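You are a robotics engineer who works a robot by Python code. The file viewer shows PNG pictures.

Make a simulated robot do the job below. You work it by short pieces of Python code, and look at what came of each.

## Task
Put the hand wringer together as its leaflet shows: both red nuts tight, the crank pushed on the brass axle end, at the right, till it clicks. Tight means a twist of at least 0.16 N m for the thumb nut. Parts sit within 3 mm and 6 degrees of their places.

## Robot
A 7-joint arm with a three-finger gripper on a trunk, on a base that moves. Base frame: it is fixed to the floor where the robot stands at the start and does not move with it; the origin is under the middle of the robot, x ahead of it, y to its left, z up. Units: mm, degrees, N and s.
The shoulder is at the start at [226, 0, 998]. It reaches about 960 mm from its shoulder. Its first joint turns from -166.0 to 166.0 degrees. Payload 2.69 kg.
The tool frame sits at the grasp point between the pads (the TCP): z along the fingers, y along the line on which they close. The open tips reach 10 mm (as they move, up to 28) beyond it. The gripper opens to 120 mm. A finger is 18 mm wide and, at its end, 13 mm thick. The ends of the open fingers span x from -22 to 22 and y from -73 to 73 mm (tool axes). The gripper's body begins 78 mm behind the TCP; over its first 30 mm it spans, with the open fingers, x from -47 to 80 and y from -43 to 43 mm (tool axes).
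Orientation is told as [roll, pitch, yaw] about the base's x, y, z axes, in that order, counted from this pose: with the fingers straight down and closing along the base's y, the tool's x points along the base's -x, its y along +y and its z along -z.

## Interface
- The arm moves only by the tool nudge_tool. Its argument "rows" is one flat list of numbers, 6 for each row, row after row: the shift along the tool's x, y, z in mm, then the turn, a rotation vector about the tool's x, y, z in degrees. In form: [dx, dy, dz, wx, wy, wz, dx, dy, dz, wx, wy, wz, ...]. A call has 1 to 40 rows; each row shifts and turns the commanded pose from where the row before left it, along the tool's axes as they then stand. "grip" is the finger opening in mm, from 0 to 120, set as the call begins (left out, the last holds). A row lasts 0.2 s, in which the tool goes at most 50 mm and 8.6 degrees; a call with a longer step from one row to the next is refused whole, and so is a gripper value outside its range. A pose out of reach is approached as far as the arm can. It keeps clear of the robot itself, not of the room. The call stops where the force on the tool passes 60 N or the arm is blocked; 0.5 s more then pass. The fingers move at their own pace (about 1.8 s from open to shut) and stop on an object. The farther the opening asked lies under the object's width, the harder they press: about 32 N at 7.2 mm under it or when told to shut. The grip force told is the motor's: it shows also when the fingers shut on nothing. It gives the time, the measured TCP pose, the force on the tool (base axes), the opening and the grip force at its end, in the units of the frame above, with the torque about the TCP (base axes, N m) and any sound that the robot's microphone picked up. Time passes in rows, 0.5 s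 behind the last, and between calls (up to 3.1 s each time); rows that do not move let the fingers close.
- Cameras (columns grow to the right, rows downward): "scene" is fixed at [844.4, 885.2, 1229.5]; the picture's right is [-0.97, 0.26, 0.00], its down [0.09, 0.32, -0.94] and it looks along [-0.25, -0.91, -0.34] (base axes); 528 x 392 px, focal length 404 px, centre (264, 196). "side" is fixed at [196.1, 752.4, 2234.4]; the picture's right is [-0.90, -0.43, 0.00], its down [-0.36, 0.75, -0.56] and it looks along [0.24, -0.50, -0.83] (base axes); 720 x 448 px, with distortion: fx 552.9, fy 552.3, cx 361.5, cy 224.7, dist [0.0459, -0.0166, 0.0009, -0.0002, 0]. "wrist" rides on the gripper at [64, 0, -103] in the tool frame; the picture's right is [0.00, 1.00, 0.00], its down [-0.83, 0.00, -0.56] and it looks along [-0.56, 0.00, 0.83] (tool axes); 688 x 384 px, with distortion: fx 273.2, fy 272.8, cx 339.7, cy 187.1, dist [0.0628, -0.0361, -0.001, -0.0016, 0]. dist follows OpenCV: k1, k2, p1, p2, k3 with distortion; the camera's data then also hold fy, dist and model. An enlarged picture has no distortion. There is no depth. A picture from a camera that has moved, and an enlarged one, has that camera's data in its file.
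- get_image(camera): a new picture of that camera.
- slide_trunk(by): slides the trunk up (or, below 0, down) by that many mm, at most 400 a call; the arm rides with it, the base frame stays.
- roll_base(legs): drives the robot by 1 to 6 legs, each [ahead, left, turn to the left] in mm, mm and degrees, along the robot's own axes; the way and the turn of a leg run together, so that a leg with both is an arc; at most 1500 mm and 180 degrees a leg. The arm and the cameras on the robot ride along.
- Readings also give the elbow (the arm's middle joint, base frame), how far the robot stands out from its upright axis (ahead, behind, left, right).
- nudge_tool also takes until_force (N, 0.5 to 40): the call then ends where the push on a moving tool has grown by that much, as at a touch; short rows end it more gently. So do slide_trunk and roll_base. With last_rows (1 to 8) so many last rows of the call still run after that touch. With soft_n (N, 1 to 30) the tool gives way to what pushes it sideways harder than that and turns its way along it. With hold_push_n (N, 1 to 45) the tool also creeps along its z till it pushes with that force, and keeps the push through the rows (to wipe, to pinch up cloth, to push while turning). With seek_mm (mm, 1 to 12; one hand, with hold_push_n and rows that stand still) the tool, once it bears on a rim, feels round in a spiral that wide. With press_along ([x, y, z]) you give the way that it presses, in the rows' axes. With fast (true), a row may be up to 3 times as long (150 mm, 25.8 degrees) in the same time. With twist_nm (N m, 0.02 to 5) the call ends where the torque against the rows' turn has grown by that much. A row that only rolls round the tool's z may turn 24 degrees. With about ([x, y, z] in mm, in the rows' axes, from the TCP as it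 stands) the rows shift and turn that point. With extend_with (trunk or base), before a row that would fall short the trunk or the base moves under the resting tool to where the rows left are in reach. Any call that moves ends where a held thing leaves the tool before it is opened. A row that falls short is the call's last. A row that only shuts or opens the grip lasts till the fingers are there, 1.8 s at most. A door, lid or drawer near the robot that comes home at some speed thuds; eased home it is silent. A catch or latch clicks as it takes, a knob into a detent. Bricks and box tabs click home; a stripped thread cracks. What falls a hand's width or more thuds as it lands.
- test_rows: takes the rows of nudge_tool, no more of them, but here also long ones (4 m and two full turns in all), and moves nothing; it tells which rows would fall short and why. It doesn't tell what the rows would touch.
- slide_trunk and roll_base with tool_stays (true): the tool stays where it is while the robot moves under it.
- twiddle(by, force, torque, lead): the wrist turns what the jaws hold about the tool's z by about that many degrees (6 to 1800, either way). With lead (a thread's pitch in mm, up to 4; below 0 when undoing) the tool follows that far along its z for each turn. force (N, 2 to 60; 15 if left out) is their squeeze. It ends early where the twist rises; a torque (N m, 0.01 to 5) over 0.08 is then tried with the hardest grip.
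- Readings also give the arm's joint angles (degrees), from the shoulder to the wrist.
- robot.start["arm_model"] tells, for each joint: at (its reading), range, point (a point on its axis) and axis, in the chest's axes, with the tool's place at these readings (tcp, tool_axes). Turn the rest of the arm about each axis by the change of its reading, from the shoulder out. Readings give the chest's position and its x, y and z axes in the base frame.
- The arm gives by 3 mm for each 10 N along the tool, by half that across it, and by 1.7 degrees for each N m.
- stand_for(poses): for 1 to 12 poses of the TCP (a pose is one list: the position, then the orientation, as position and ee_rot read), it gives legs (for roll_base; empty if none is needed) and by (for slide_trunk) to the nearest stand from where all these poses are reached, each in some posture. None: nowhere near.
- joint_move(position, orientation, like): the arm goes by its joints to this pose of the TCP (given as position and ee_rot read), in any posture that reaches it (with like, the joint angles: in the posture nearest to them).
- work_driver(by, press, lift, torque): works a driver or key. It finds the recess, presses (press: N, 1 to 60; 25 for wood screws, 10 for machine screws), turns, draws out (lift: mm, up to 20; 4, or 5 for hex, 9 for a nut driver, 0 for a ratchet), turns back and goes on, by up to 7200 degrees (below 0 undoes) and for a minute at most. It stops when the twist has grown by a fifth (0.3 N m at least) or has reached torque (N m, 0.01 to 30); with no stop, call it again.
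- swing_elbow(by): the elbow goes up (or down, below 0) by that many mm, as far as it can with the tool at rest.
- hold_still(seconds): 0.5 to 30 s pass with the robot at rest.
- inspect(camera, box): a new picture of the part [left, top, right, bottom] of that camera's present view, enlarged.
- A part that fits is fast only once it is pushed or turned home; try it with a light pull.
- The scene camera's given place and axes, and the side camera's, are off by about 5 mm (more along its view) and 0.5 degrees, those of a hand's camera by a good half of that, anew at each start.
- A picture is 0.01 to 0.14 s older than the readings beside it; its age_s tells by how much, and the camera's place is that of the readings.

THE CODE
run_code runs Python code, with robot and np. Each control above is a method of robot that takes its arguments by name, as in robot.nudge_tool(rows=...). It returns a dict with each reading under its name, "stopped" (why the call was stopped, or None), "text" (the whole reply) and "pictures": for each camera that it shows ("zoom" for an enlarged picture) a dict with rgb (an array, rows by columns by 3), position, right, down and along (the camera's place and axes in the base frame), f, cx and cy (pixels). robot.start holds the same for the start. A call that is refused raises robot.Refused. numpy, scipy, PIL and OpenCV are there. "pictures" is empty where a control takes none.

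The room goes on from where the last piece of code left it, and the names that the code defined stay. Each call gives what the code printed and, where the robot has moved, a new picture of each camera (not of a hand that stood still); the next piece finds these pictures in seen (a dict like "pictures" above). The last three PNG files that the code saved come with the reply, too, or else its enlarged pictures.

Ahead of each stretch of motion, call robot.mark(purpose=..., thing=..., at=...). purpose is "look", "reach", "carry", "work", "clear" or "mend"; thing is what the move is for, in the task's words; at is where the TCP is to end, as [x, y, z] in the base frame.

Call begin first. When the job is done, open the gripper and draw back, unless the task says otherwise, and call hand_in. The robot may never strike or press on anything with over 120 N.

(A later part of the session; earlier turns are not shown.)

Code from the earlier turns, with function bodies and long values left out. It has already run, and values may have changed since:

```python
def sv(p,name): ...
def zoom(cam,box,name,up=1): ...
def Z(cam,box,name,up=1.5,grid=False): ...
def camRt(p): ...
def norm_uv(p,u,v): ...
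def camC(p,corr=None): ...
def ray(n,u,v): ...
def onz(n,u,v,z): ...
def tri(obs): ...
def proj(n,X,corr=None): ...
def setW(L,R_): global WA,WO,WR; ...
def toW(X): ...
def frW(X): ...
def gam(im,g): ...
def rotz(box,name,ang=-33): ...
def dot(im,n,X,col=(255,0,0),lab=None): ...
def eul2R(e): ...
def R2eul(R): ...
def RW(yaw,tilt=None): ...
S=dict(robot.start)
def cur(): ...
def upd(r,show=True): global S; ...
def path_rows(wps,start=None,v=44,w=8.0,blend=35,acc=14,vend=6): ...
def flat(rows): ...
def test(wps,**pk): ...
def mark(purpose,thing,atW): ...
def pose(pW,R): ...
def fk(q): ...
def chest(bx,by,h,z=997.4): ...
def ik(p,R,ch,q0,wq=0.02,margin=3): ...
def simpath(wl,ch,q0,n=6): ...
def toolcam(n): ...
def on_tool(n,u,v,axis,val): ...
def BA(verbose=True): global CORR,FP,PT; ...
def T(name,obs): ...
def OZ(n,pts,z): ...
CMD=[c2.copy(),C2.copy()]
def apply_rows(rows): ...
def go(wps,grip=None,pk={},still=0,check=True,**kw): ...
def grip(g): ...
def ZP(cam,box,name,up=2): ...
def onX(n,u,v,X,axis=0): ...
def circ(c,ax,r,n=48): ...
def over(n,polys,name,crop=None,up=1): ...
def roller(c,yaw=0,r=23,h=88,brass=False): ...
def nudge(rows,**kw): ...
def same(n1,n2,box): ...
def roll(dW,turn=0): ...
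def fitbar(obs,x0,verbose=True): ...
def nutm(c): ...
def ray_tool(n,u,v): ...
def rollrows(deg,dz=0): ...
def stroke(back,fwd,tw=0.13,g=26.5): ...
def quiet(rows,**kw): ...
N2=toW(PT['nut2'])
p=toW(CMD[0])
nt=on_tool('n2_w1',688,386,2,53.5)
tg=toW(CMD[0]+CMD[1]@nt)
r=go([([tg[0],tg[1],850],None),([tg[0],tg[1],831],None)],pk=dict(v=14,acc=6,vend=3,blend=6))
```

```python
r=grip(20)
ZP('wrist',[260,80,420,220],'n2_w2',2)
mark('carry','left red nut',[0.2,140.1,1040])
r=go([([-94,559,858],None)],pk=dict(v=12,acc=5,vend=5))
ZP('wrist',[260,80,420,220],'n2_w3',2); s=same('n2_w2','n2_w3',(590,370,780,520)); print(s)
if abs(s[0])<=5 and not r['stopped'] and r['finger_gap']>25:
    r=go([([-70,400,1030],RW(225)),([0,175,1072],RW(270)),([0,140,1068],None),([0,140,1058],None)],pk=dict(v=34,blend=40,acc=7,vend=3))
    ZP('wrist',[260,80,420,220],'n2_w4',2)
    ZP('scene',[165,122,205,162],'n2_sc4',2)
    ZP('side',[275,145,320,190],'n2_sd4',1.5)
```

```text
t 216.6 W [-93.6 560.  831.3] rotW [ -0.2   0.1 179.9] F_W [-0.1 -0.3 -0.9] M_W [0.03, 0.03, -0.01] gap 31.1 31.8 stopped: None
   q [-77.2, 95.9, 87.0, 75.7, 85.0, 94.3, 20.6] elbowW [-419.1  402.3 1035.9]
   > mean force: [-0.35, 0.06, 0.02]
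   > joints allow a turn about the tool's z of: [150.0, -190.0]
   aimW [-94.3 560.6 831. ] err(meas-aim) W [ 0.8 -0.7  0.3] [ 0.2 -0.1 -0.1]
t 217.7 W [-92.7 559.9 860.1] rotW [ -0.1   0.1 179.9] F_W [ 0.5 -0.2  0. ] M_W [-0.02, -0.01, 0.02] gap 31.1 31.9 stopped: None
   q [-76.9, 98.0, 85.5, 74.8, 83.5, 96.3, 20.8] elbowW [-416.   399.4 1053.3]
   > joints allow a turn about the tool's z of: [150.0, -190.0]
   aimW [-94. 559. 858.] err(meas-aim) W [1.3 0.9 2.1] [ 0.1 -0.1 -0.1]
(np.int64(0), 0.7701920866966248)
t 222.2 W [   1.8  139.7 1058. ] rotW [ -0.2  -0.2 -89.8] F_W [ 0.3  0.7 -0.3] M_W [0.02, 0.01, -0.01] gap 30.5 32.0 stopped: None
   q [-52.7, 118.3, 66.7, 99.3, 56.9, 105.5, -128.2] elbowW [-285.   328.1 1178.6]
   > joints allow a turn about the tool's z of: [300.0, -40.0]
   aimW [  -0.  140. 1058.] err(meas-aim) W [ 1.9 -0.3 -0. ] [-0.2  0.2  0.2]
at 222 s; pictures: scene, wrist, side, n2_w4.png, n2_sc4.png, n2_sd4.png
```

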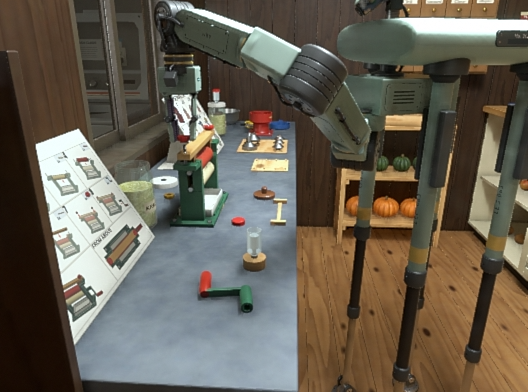

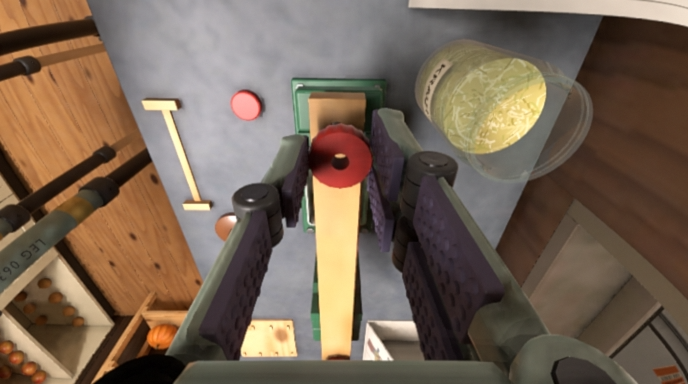

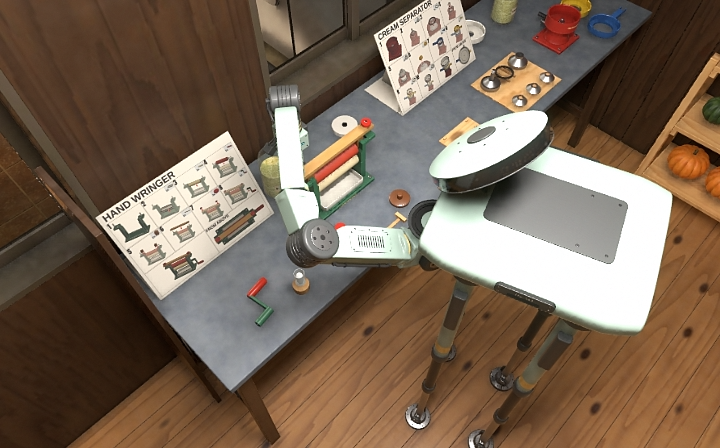

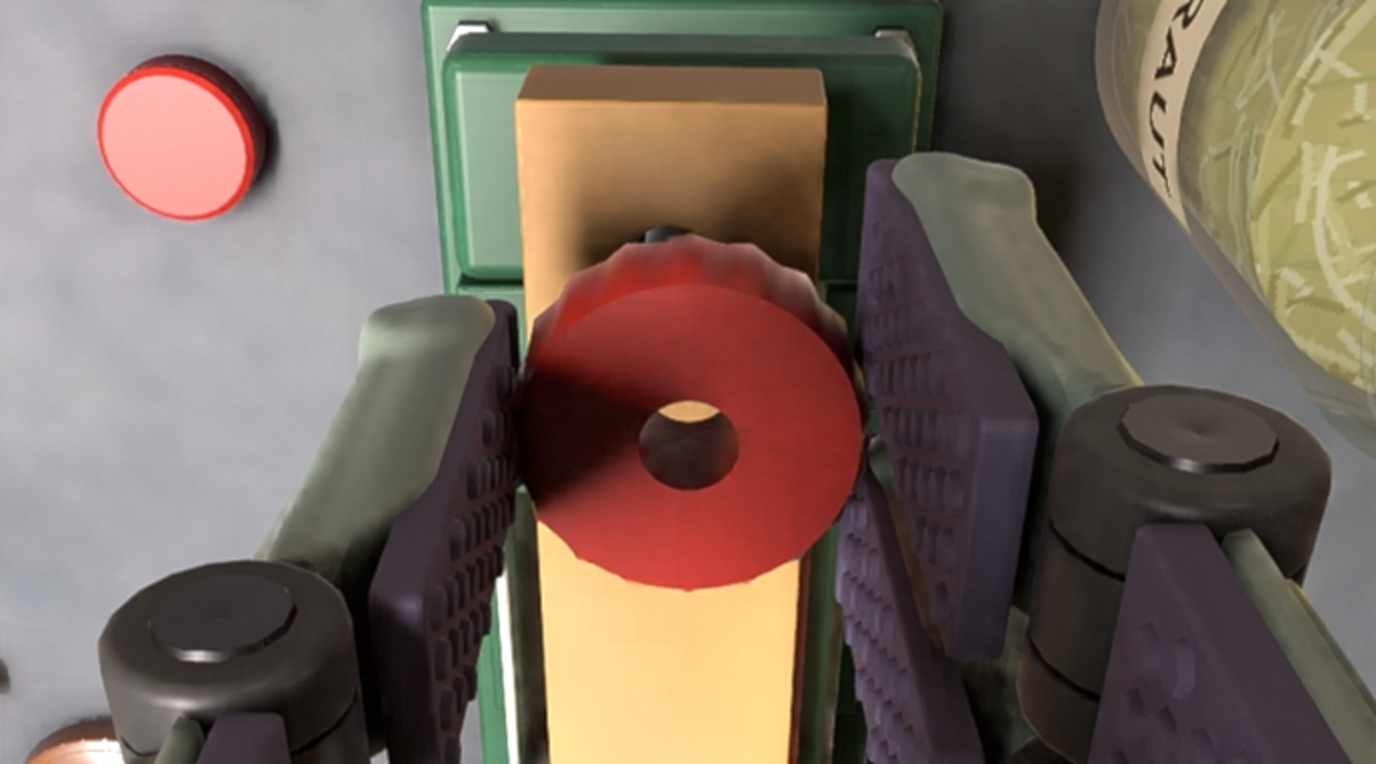

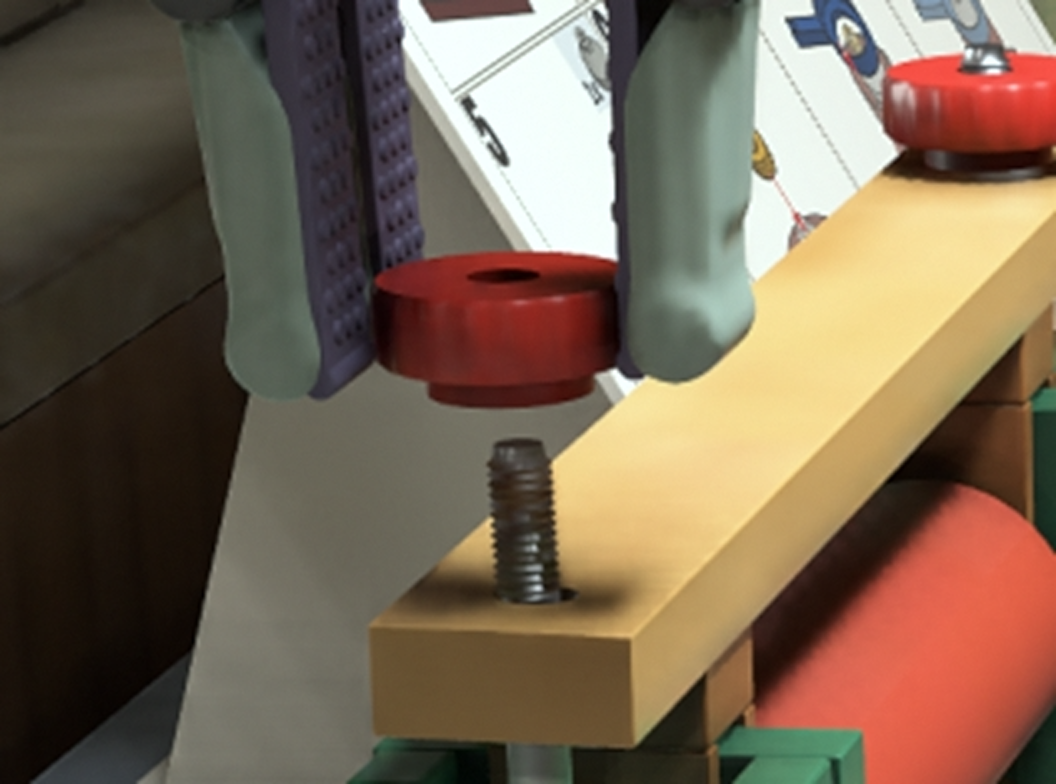

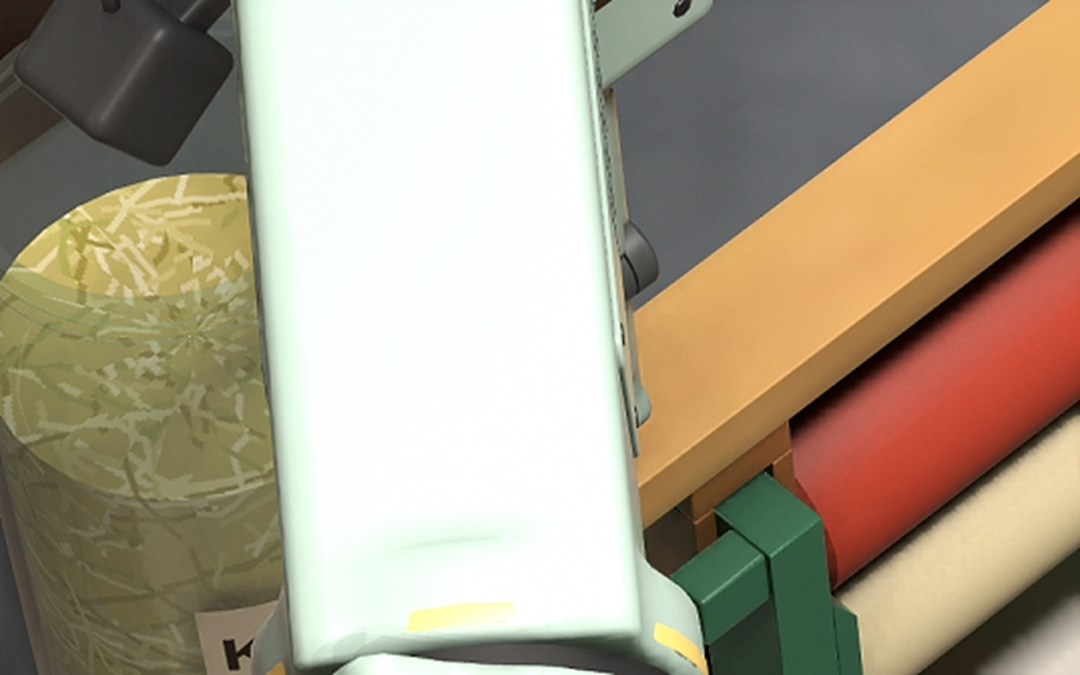

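```python
h=onX('n2_sc4',503,275,140.1,1); st=onX('n2_sc4',518,442,140.1,1); print('nut',h,'boss',onX('n2_sc4',511,394,140.1,1),'stud',st)
zt=14.6; nt=on_tool('n2_w4',688,445,2,zt); print('nut in tool',nt)
# reference: right side, nut on stud (n_w6): nut top z 1025.6
ref=on_tool('n_w6',702,451,2,14.7); e_ref=on_tool('n_w6',690,88,2,14.7+1025.6-965.5); b_ref=on_tool('n_w6',700,170,2,14.7+20.6); print('ref ear',(e_ref-ref)[0],'ref bar',(b_ref-ref)[0])
e=on_tool('n2_w4',680,34,2,zt+h[2]-965.5); b=on_tool('n2_w4',672,102,2,zt+h[2]-1005); hh=on_tool('n2_w4',665,228,2,zt+h[2]-1005)
print('ear',(e-nt)[0],'bar',(b-nt),'hole edge',hh-nt)
print('ear sides',on_tool('n2_w4',441,70,2,zt+h[2]-976),on_tool('n2_w4',921,75,2,zt+h[2]-976))
print('bar end scene',onX('n2_sc4',370,628,157.2,1),onX('n2_sc4',632,638,157.2,1))
```

```text
nut [   0.5  140.1 1044.6] boss [   0.5  140.1 1030.1] stud [   0.   140.1 1024.3]
nut in tool [ 0.2 -0.2 14.6]
ref ear 14.020169259617042 ref bar 17.753097793150538
ear 14.69064161553159 bar [17.8 -1.6 39.6] hole edge [ 4.5 -2.3 39.6]
ear sides [ 13.  -29.3  83.2] [13.  27.9 83.2]
bar end scene [  14.8  157.2 1005.2] [ -17.   157.2 1004.6]
at 222 s; pictures: none, as the robot has not moved
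```

```python
r=go([([-0.6,140.6,1055.5],None),([-0.6,140.6,1037.8],None)],pk=dict(v=1.9,acc=1.2,vend=1.5,blend=1),until_force=5)
ZP('wrist',[260,80,420,220],'n2_w5',2)
ZP('scene',[165,122,205,162],'n2_sc5',2)
```

```text
t 225.4 W [  -0.5  140.3 1040.5] rotW [ -0.2  -0.1 -89.8] F_W [0.4 2.5 0.8] M_W [0.05, -0.02, 0.02] gap 30.5 31.9 stopped: stopped in row 12: the force on the tool changed by as much as was asked; the commanded pose now lies on the row's line, as far along as the tool got
   q [-53.4, 117.1, 67.9, 101.8, 57.9, 103.7, -128.8] elbowW [-288.1  330.6 1174. ]
   > joints allow a turn about the tool's z of: [300.0, -40.0]
   > stopped in row 12: the force on the tool changed by as much as was asked; the commanded pose now lies on the row's line, as far along as the tool got
   aimW [  -0.6  140.6 1040.5] err(meas-aim) W [ 0.1 -0.3  0. ] [-0.1  0.2  0.2]
at 225 s; pictures: scene, wrist, side, n2_w5.png, n2_sc5.png
```

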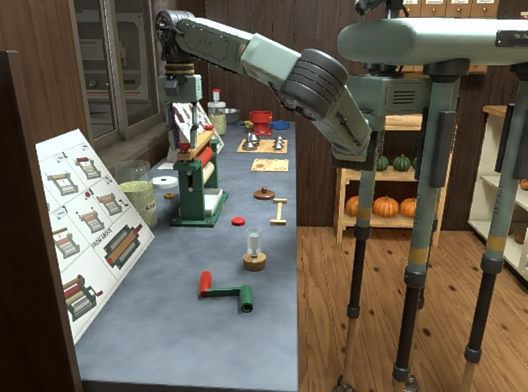

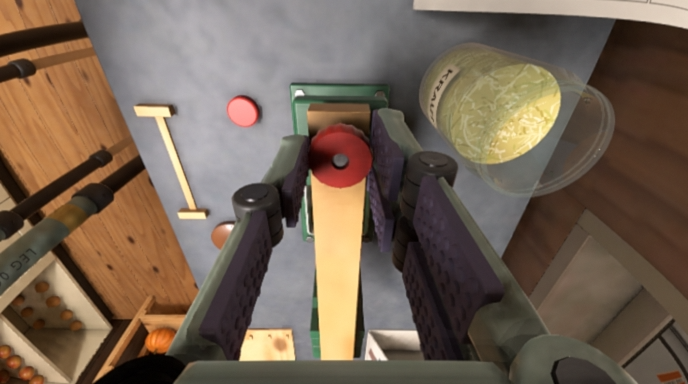

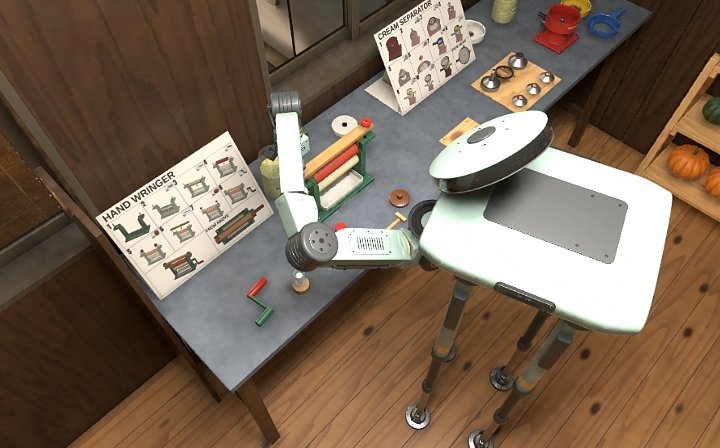

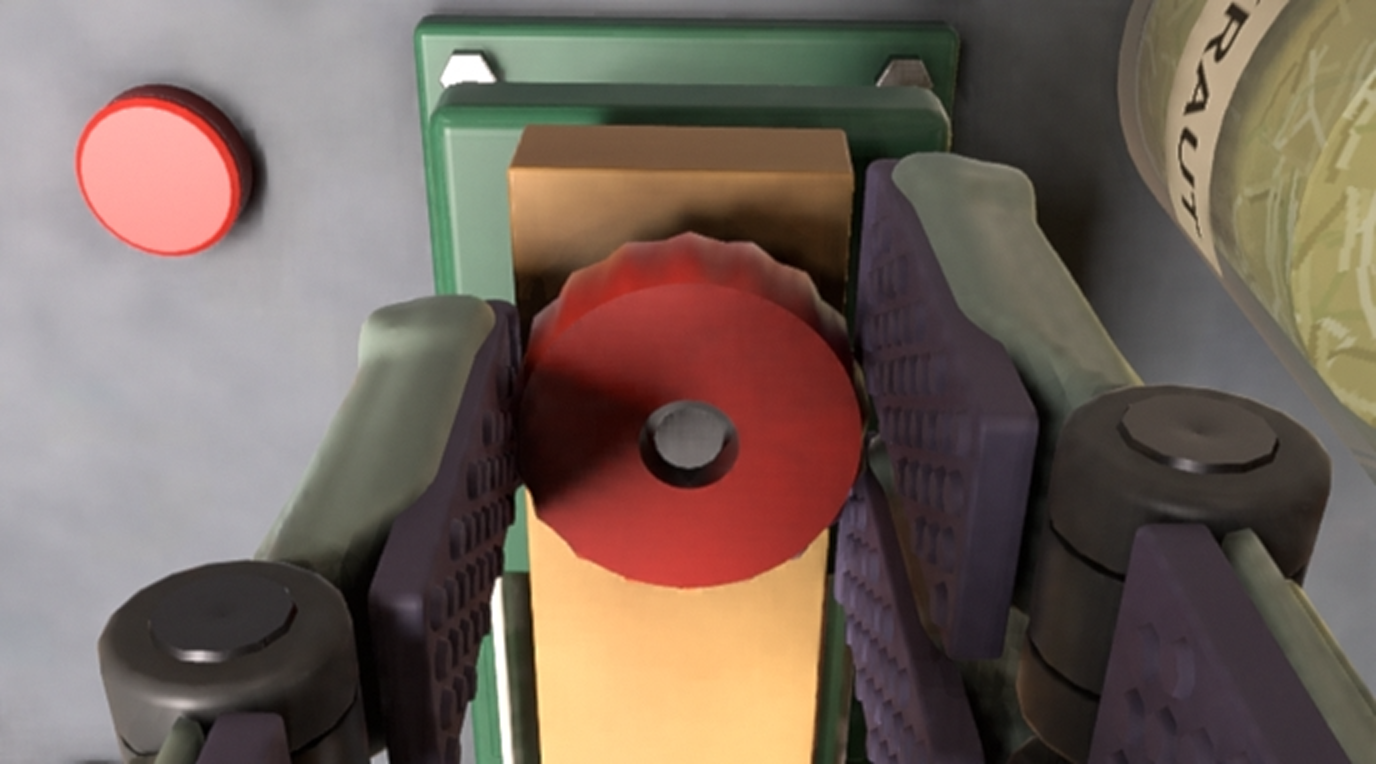

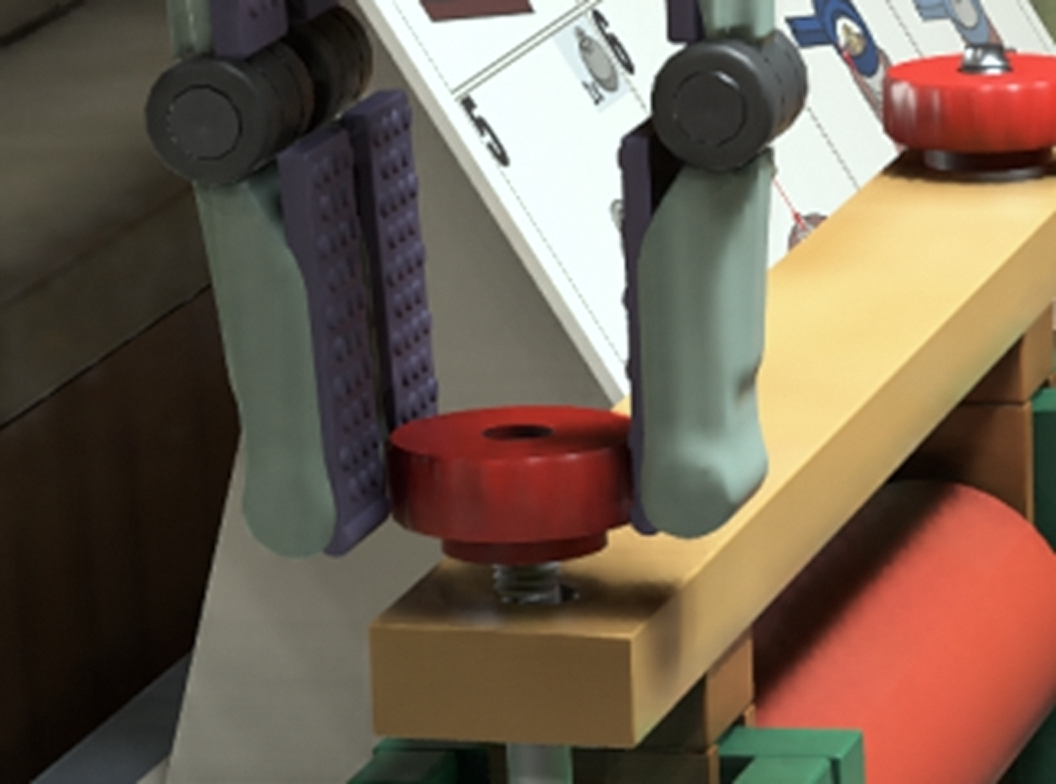

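```python
print('nut top',onX('n2_sc5',518,432,140.1,1))
mark('work','left red nut',[0.2,140.1,1034.5])
rows=rollrows(272,1.25*272/360); rows[0,:3]+=[0.4,0,0.4]
r=quiet(rows,grip=26.5,twist_nm=0.13)
ZP('scene',[165,122,205,162],'n2_sc6',2)
ZP('wrist',[260,80,420,220],'n2_w6',2)
```

```text
nut top [  -0.1  140.1 1025.5]
t 228.7 [   0.5  140.9 1040.3] j7 139.8 F [-0.4 -0.1  2.1] Mz 0.03 gap 30.5 16.6 elb [-267.4  339.1 1139. ]  []
at 229 s; pictures: scene, wrist, side, n2_sc6.png, n2_w6.png
```

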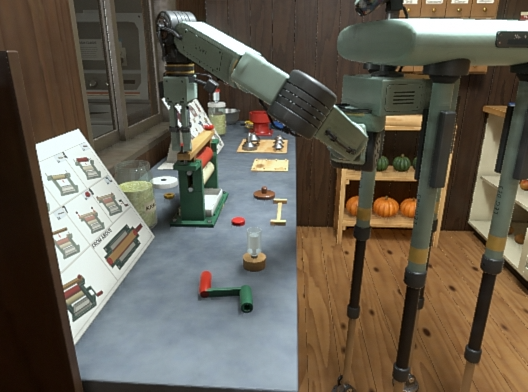

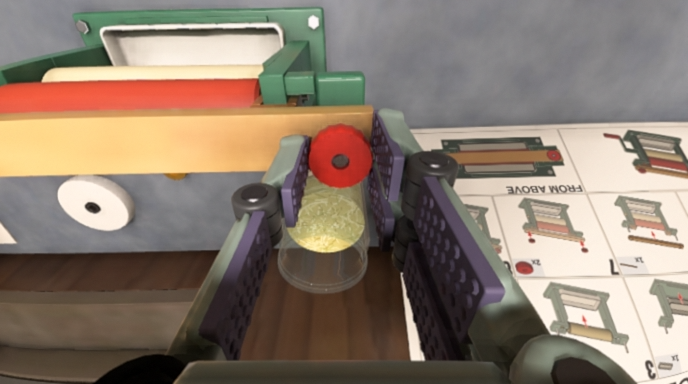

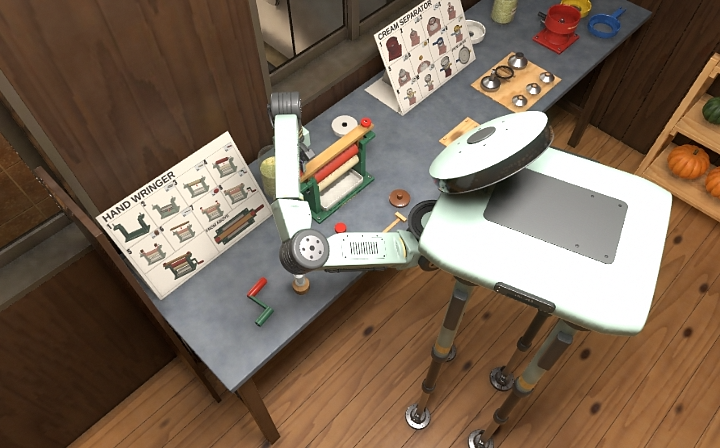

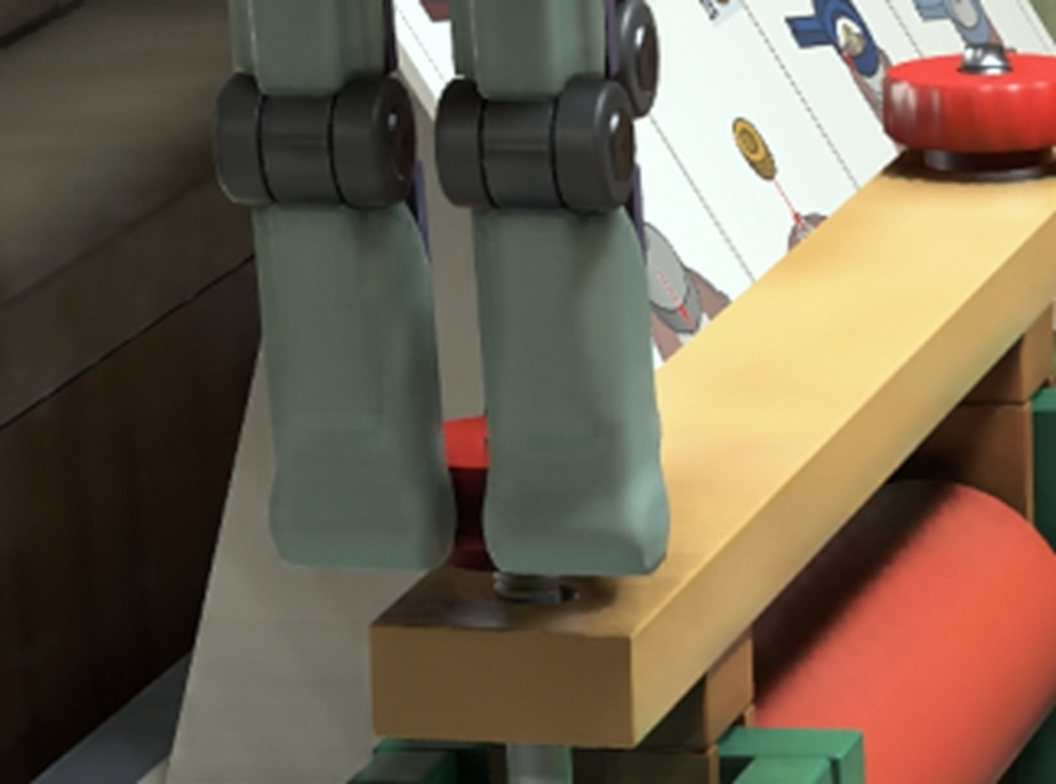

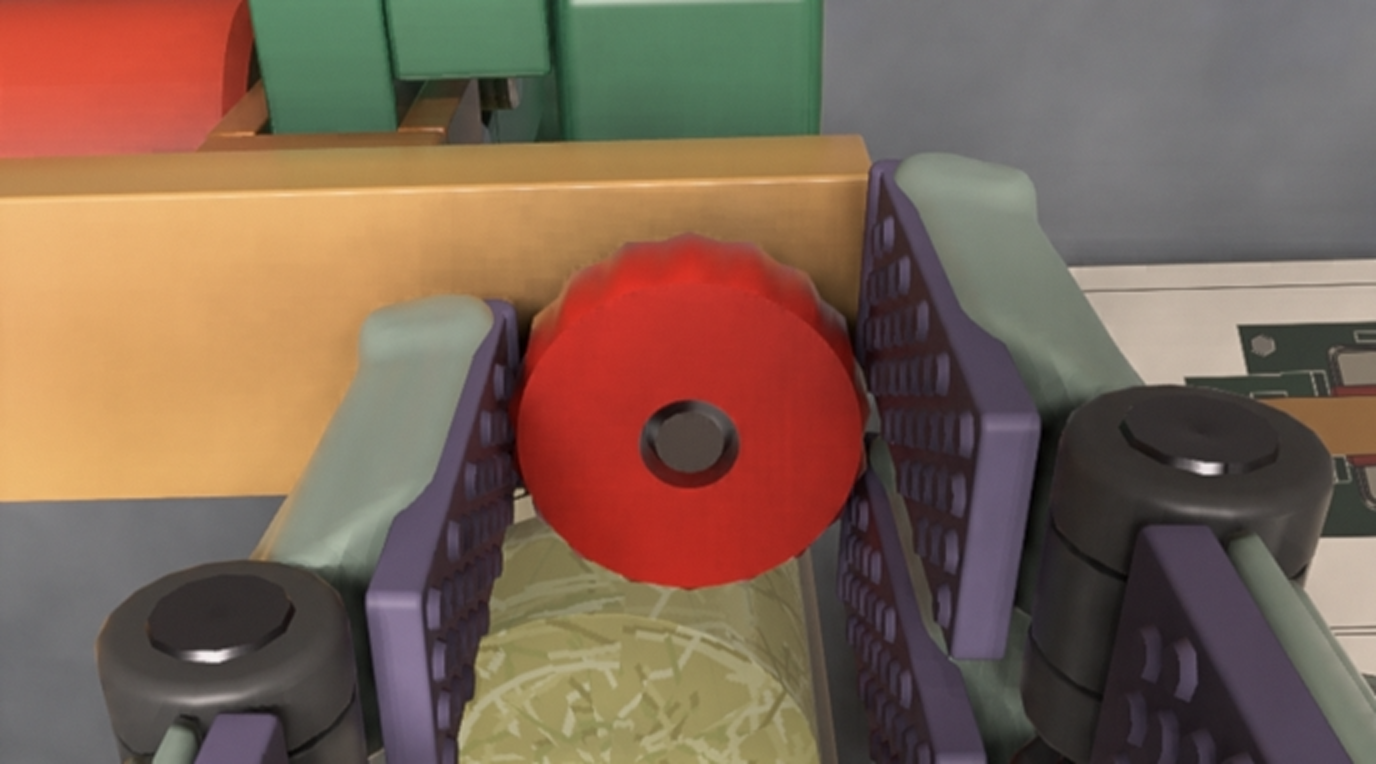

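```python
for back,fwd in [(288,288),(288,288),(288,288),(288,255)]:
    r=stroke(back,fwd)
    if r['stopped']: break
ZP('scene',[165,122,205,162],'n2_sc7',2)
ZP('wrist',[260,80,420,220],'n2_w7',2)
```

```text
t 229.2 [  -0.   139.3 1037.8] j7 139.9 F [-0.6 -0.  -0.3] Mz -0.04 gap 39.2 0.0 elb [-268.8  341.6 1138.9]  []
t 232.4 [   1.5  140.8 1039. ] j7 -144.9 F [ 0.1 -0.3  0.1] Mz -0.01 gap 39.2 0.0 elb [-290.3  335.1 1173.4]  []
t 233.1 [   0.7  140.2 1038.6] j7 -144.9 F [-0.7  0.5  0. ] Mz -0.06 gap 30.9 15.6 elb [-290.3  335.1 1173.4]  []
t 236.3 [  -0.   139.7 1038.1] j7 140.3 F [-1.3 -0.1  0.1] Mz -0.01 gap 30.9 15.0 elb [-271.   340.7 1142.3]  []
t 236.8 [  -0.1  139.9 1038.1] j7 140.3 F [-0.8  0.1  1. ] Mz 0.03 gap 39.3 0.6 elb [-271.   340.7 1142.3]  []
t 240.2 [   0.7  139.2 1036.6] j7 -144.3 F [-0.3  0.6  0.5] Mz 0.0 gap 39.3 0.1 elb [-289.8  334.5 1174. ]  []
t 241.0 [   0.3  138.9 1036.5] j7 -144.4 F [-0.2  0.2  0.9] Mz 0.01 gap 30.8 15.6 elb [-289.8  334.5 1174. ]  []
t 244.2 [   0.3  140.8 1035.6] j7 139.6 F [2.4 1.8 1. ] Mz 0.03 gap 30.8 16.0 elb [-265.6  342.4 1135.1]  []
t 244.7 [  -0.5  139.5 1037. ] j7 139.7 F [0.8 0.3 0.6] Mz -0.01 gap 39.3 0.1 elb [-266.8  343.5 1136.4]  []
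t 247.9 [  -0.4  140.1 1037. ] j7 -143.8 F [ 1.4 -0.4 -0.4] Mz 0.0 gap 39.3 0.0 elb [-295.   331.9 1183.2]  []
t 249.0 [  -0.6  139.9 1036.9] j7 -143.8 F [-1.4 -0.8  0.4] Mz 0.02 gap 30.7 15.2 elb [-295.   331.9 1183.2]  []
t 252.2 [   0.6  139.8 1035.3] j7 139.6 F [ 0.8 -2.6  0.1] Mz 0.05 gap 30.7 15.2 elb [-267.   343.5 1137.7]  []
t 252.7 [   0.2  142.5 1035.5] j7 139.8 F [ 0.1  0.3 -0.9] Mz 0.01 gap 39.0 0.1 elb [-270.6  346.1 1138.8]  []
t 255.9 [   0.4  139.4 1034.4] j7 -143.8 F [ 0.7 -0.2  1.1] Mz 0.03 gap 39.0 0.1 elb [-294.   327.6 1183.6]  []
t 256.9 [   0.1  139.3 1034.4] j7 -143.4 F [ 0.3 -0.6  0.2] Mz 0.0 gap 30.7 15.8 elb [-296.1  331.6 1181.4]  []
t 259.9 [   1.1  140.2 1034.6] j7 106.2 F [-0.1 -2.2  2.1] Mz 0.01 gap 30.7 15.5 elb [-266.2  344.7 1132.1]  []
at 260 s; pictures: scene, wrist, side, n2_sc7.png, n2_w7.png
```

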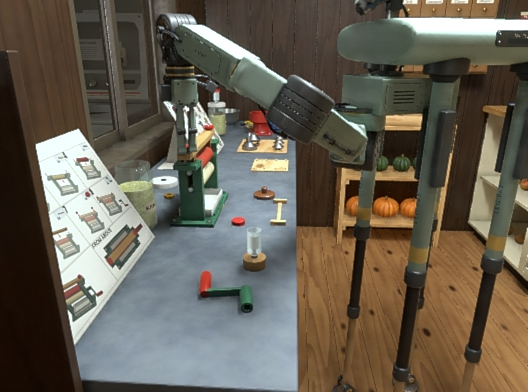

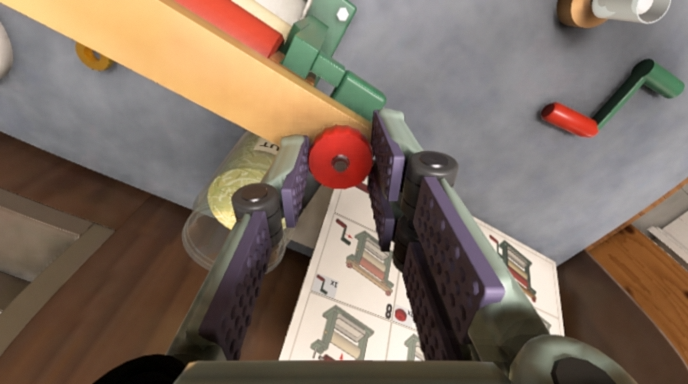

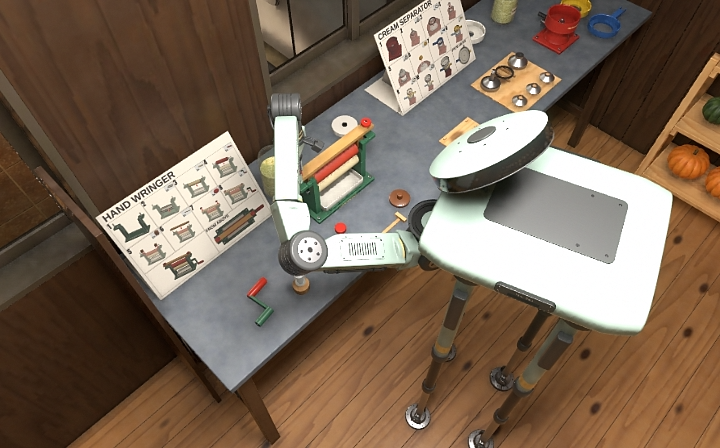

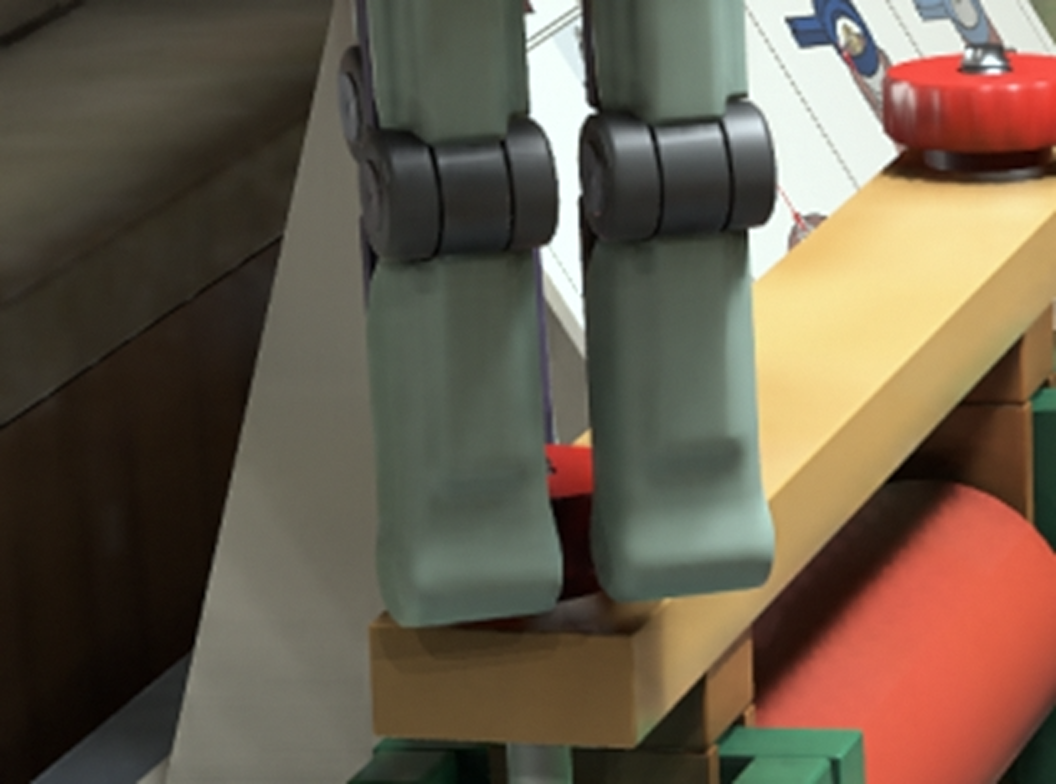

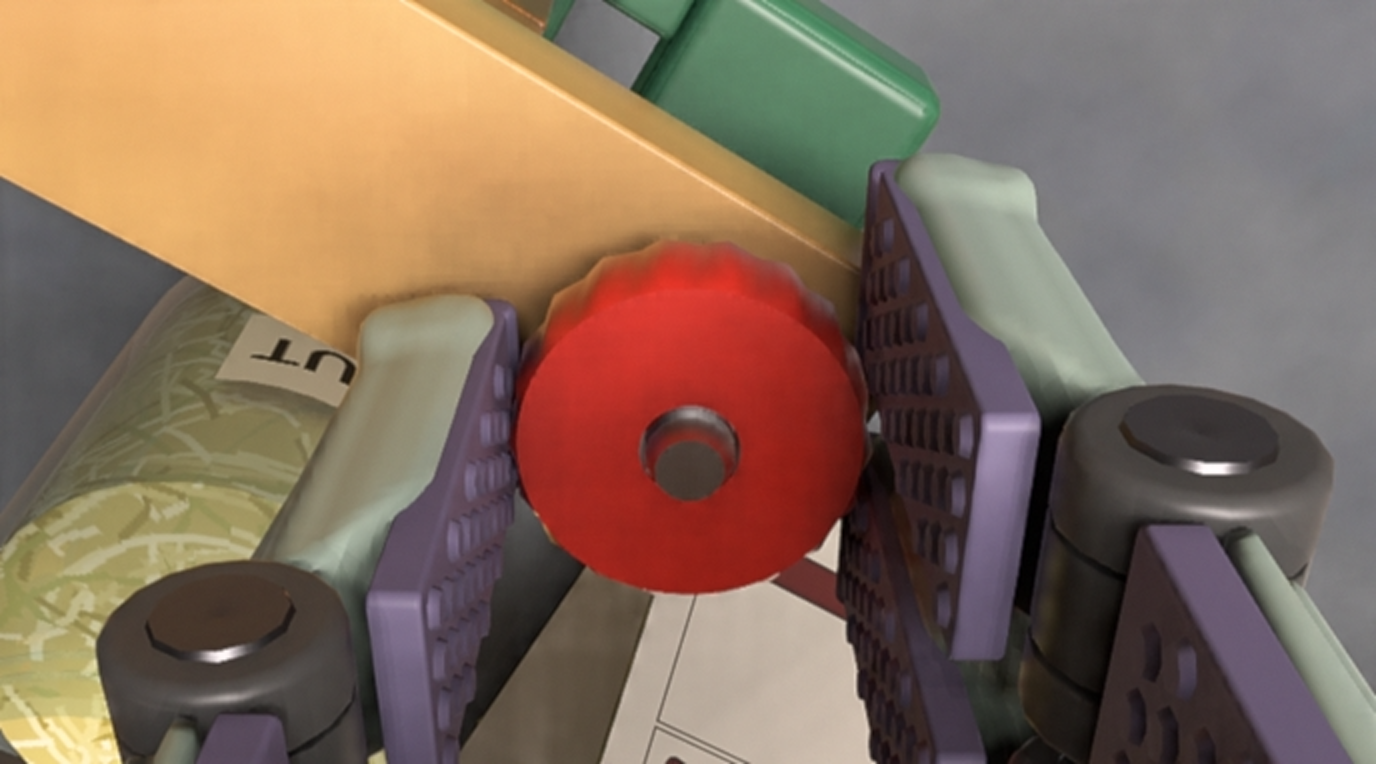

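```python
mark("work","left red nut",(1,140,1034))
r=upd(robot.twiddle(by=180,force=30,torque=0.25,lead=1.25)); CMD[0],CMD[1]=cur()
print(r['text'])
print(toW(cur()[0]))
```

```text
t 277.4 W [   0.9  140.1 1034.4] rotW [  0.1   0.  -11.4] F_W [ 0.2 -0.6  0.3] M_W [-0.03, -0.0, -0.01] gap 46.9 0.0 stopped: the twist at the wrist rose to the torque asked for
   q [-46.7, 103.7, 58.9, 102.8, 67.8, 116.0, 145.5] elbowW [-241.8  342.8 1099.9]
   > mean force: [0.12, 0.08, -0.09]
   > fingers rolled: 22.0
   > strokes: 2
   > stopped: the twist at the wrist rose to the torque asked for
t: 277.4
position: [778.9, -67.8, 1034.4]
ee_rot: [0.1, 0.0, -30.8]
force: [0.0, -0.6, 0.3]
mean force: [0.12, 0.08, -0.09]
wrist_torque: [-0.03, 0.01, -0.01]
finger_gap: 46.9
finger_force: 0.0
joint angles: [-46.7, 103.7, 58.9, 102.8, 67.8, 116.0, 145.5]
elbow: [617.2, 203.9, 1099.9]
trunk travel left (down, up): [-575.0, 39.0]
robot x, y, heading: [131.8, -21.5, -0.2]
stands out: [697.0, 306.0, 306.0, 306.0]
chest position: [256.5, -23.3, 997.3]
chest axes: [[1.0, -0.0041, 0.0], [0.0041, 1.0, 0.0], [0.0, 0.0, 1.0]]
fingers rolled: 22.0
strokes: 2
stopped: the twist at the wrist rose to the torque asked for
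[   0.9  140.1 1034.4]
at 277 s; pictures: scene, wrist, side
```

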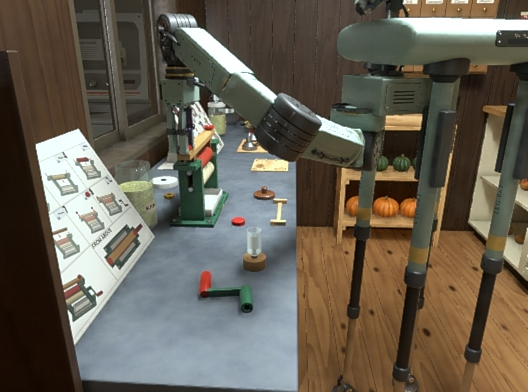

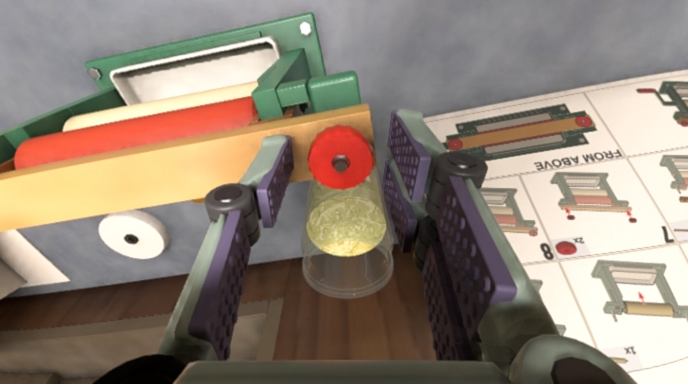

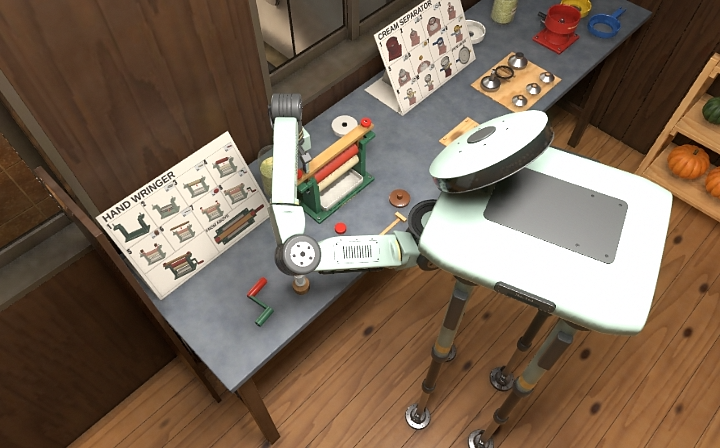

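```python
import inspect as _i
ZP('scene',[190,262,265,322],'k_sc',2)
ZP('side',[235,270,290,335],'k_side',2)
ZP('scene',[60,265,115,325],'k_leaf',2)
```

```text
at 277 s; pictures: k_sc.png, k_side.png, k_leaf.png
```

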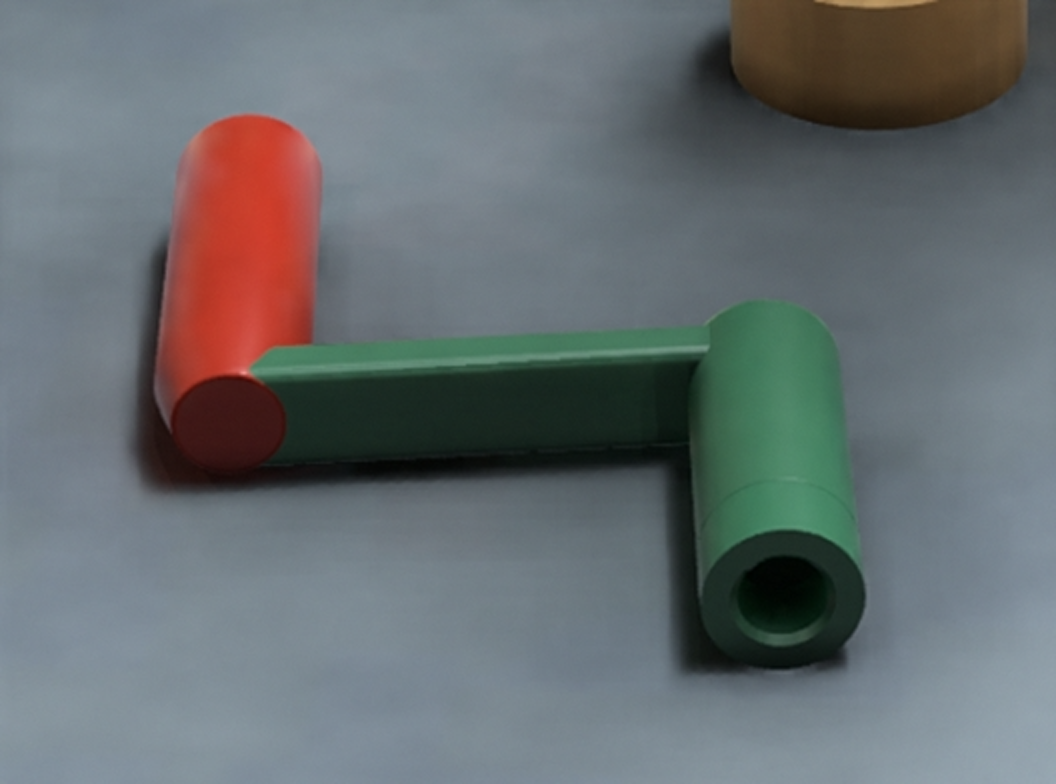

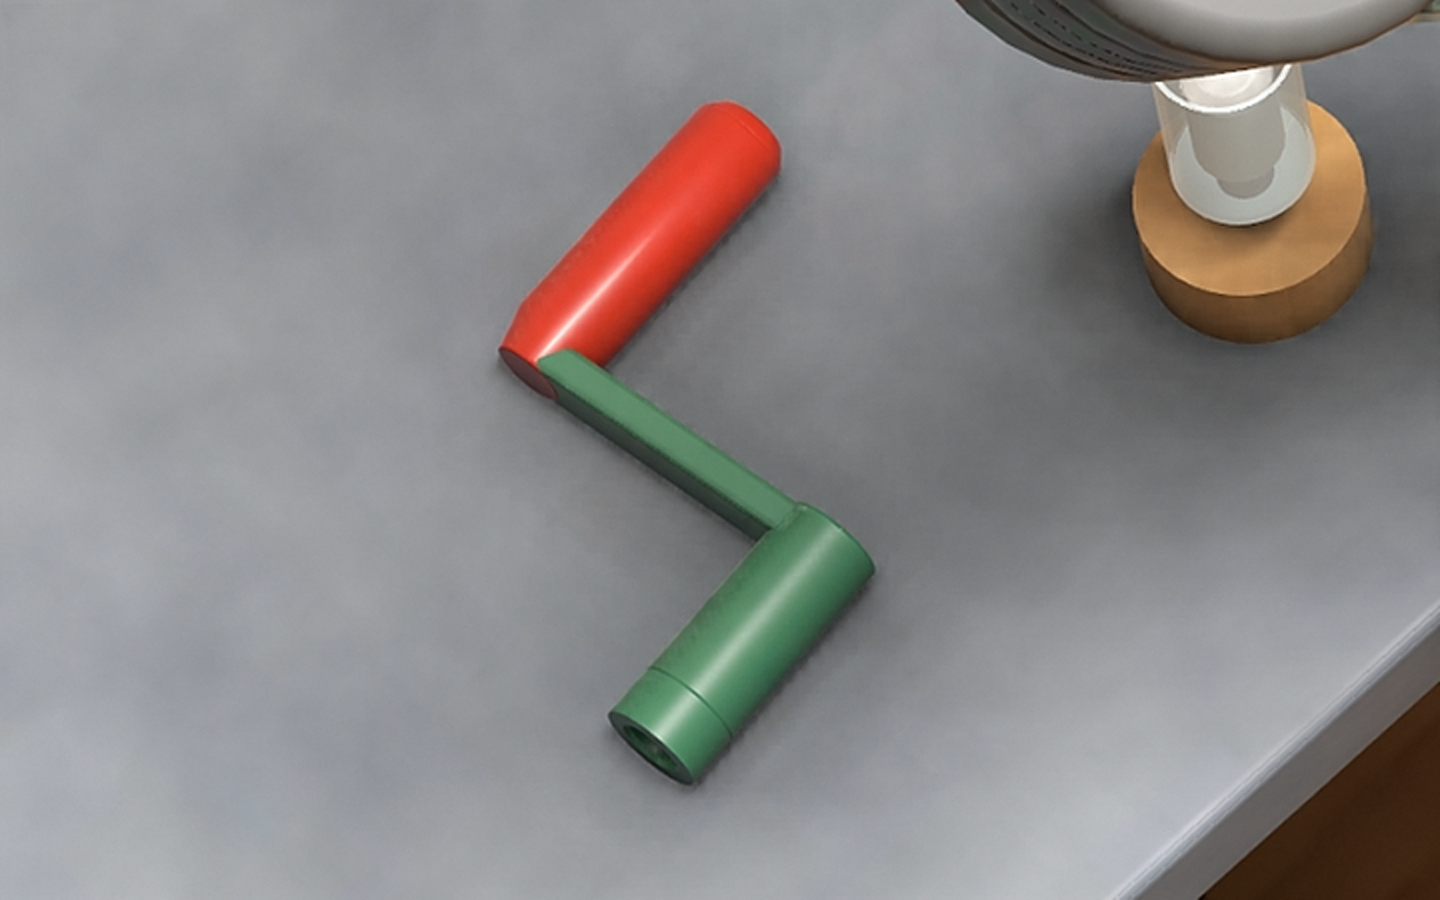

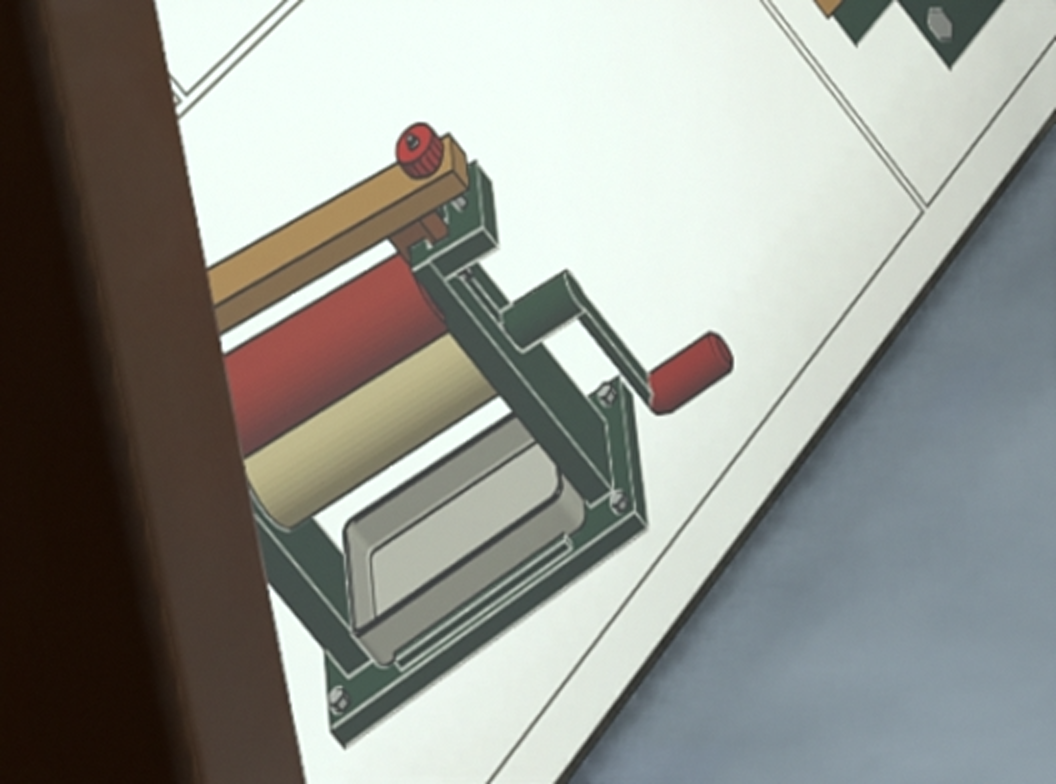

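```python
a=T('socket',[('k_sc',783,597),('k_side',652,746)])
b=T('handle near',[('k_sc',229,423),('k_side',527,372)])
print('hub left/right edges at axis height')
l=OZ('k_side',[(610,714),(650,666),(762,539),(800,504)],813.9)
r_=OZ('k_side',[(697,780),(734,737),(872,573)],813.9)
def ang(p,q): d=p-q; return np.degrees(np.arctan2(-d[0],d[1]))
print(ang(l[0],l[2]),ang(r_[0],r_[2]))
h1=OZ('k_side',[(523,300),(701,108)],813.9); h2=OZ('k_side',[(604,367),(779,167)],813.9)
print(ang(h1[0],h1[1]),ang(h2[0],h2[1]))
print('arm top edges'); 
c1=T('arm top far corner at handle',[('k_sc',274,347),('k_side',569,349)])
c2=T('arm top far corner at hub',[('k_sc',708,326),('k_side',797,503)])
c3=T('arm top near corner at hub',[('k_sc',708,352),('k_side',777,526)])
c4=T('arm top near corner at handle',[('k_sc',252,370),('k_side',540,361)])
print(np.degrees(np.arctan2((c1-c2)[1],(c1-c2)[0])),np.degrees(np.arctan2((c4-c3)[1],(c4-c3)[0])))
OZ('k_side',[(837,538),(742,130)],813.9)
print(S['joint angles'])
```

```text
socket W [-182.8  473.6  813.9] [0.2, 0.2]
handle near W [-100.9  438.8  813.9] [0.3, 0.3]
hub left/right edges at axis height
[[-171.3, 475.1], [-169.0, 462.8], [-163.6, 429.1], [-163.2, 418.7]]
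[[-194.6, 472.0], [-192.8, 460.9], [-185.2, 418.4]]
9.45915805101495 9.889889028296077
[[-87.1, 428.8], [-78.8, 374.3]]
[[-110.9, 426.9], [-101.1, 371.8]]
8.690768229055355 10.09698231127575
arm top edges
arm top far corner at handle W [-106.3  430.8  821.2] [0.0, 0.0]
arm top far corner at hub W [-166.2  420.6  821.1] [0.3, 0.3]
arm top near corner at hub W [-167.   426.6  820.7] [0.3, 0.3]
arm top near corner at handle W [-104.3  436.7  821.2] [0.1, 0.1]
9.706596966334459 9.173658713909726
[[-174.3, 418.3], [-88.9, 371.6]]
[-46.7, 103.7, 58.9, 102.8, 67.8, 116.0, 145.5]
at 277 s; pictures: none, as the robot has not moved
```

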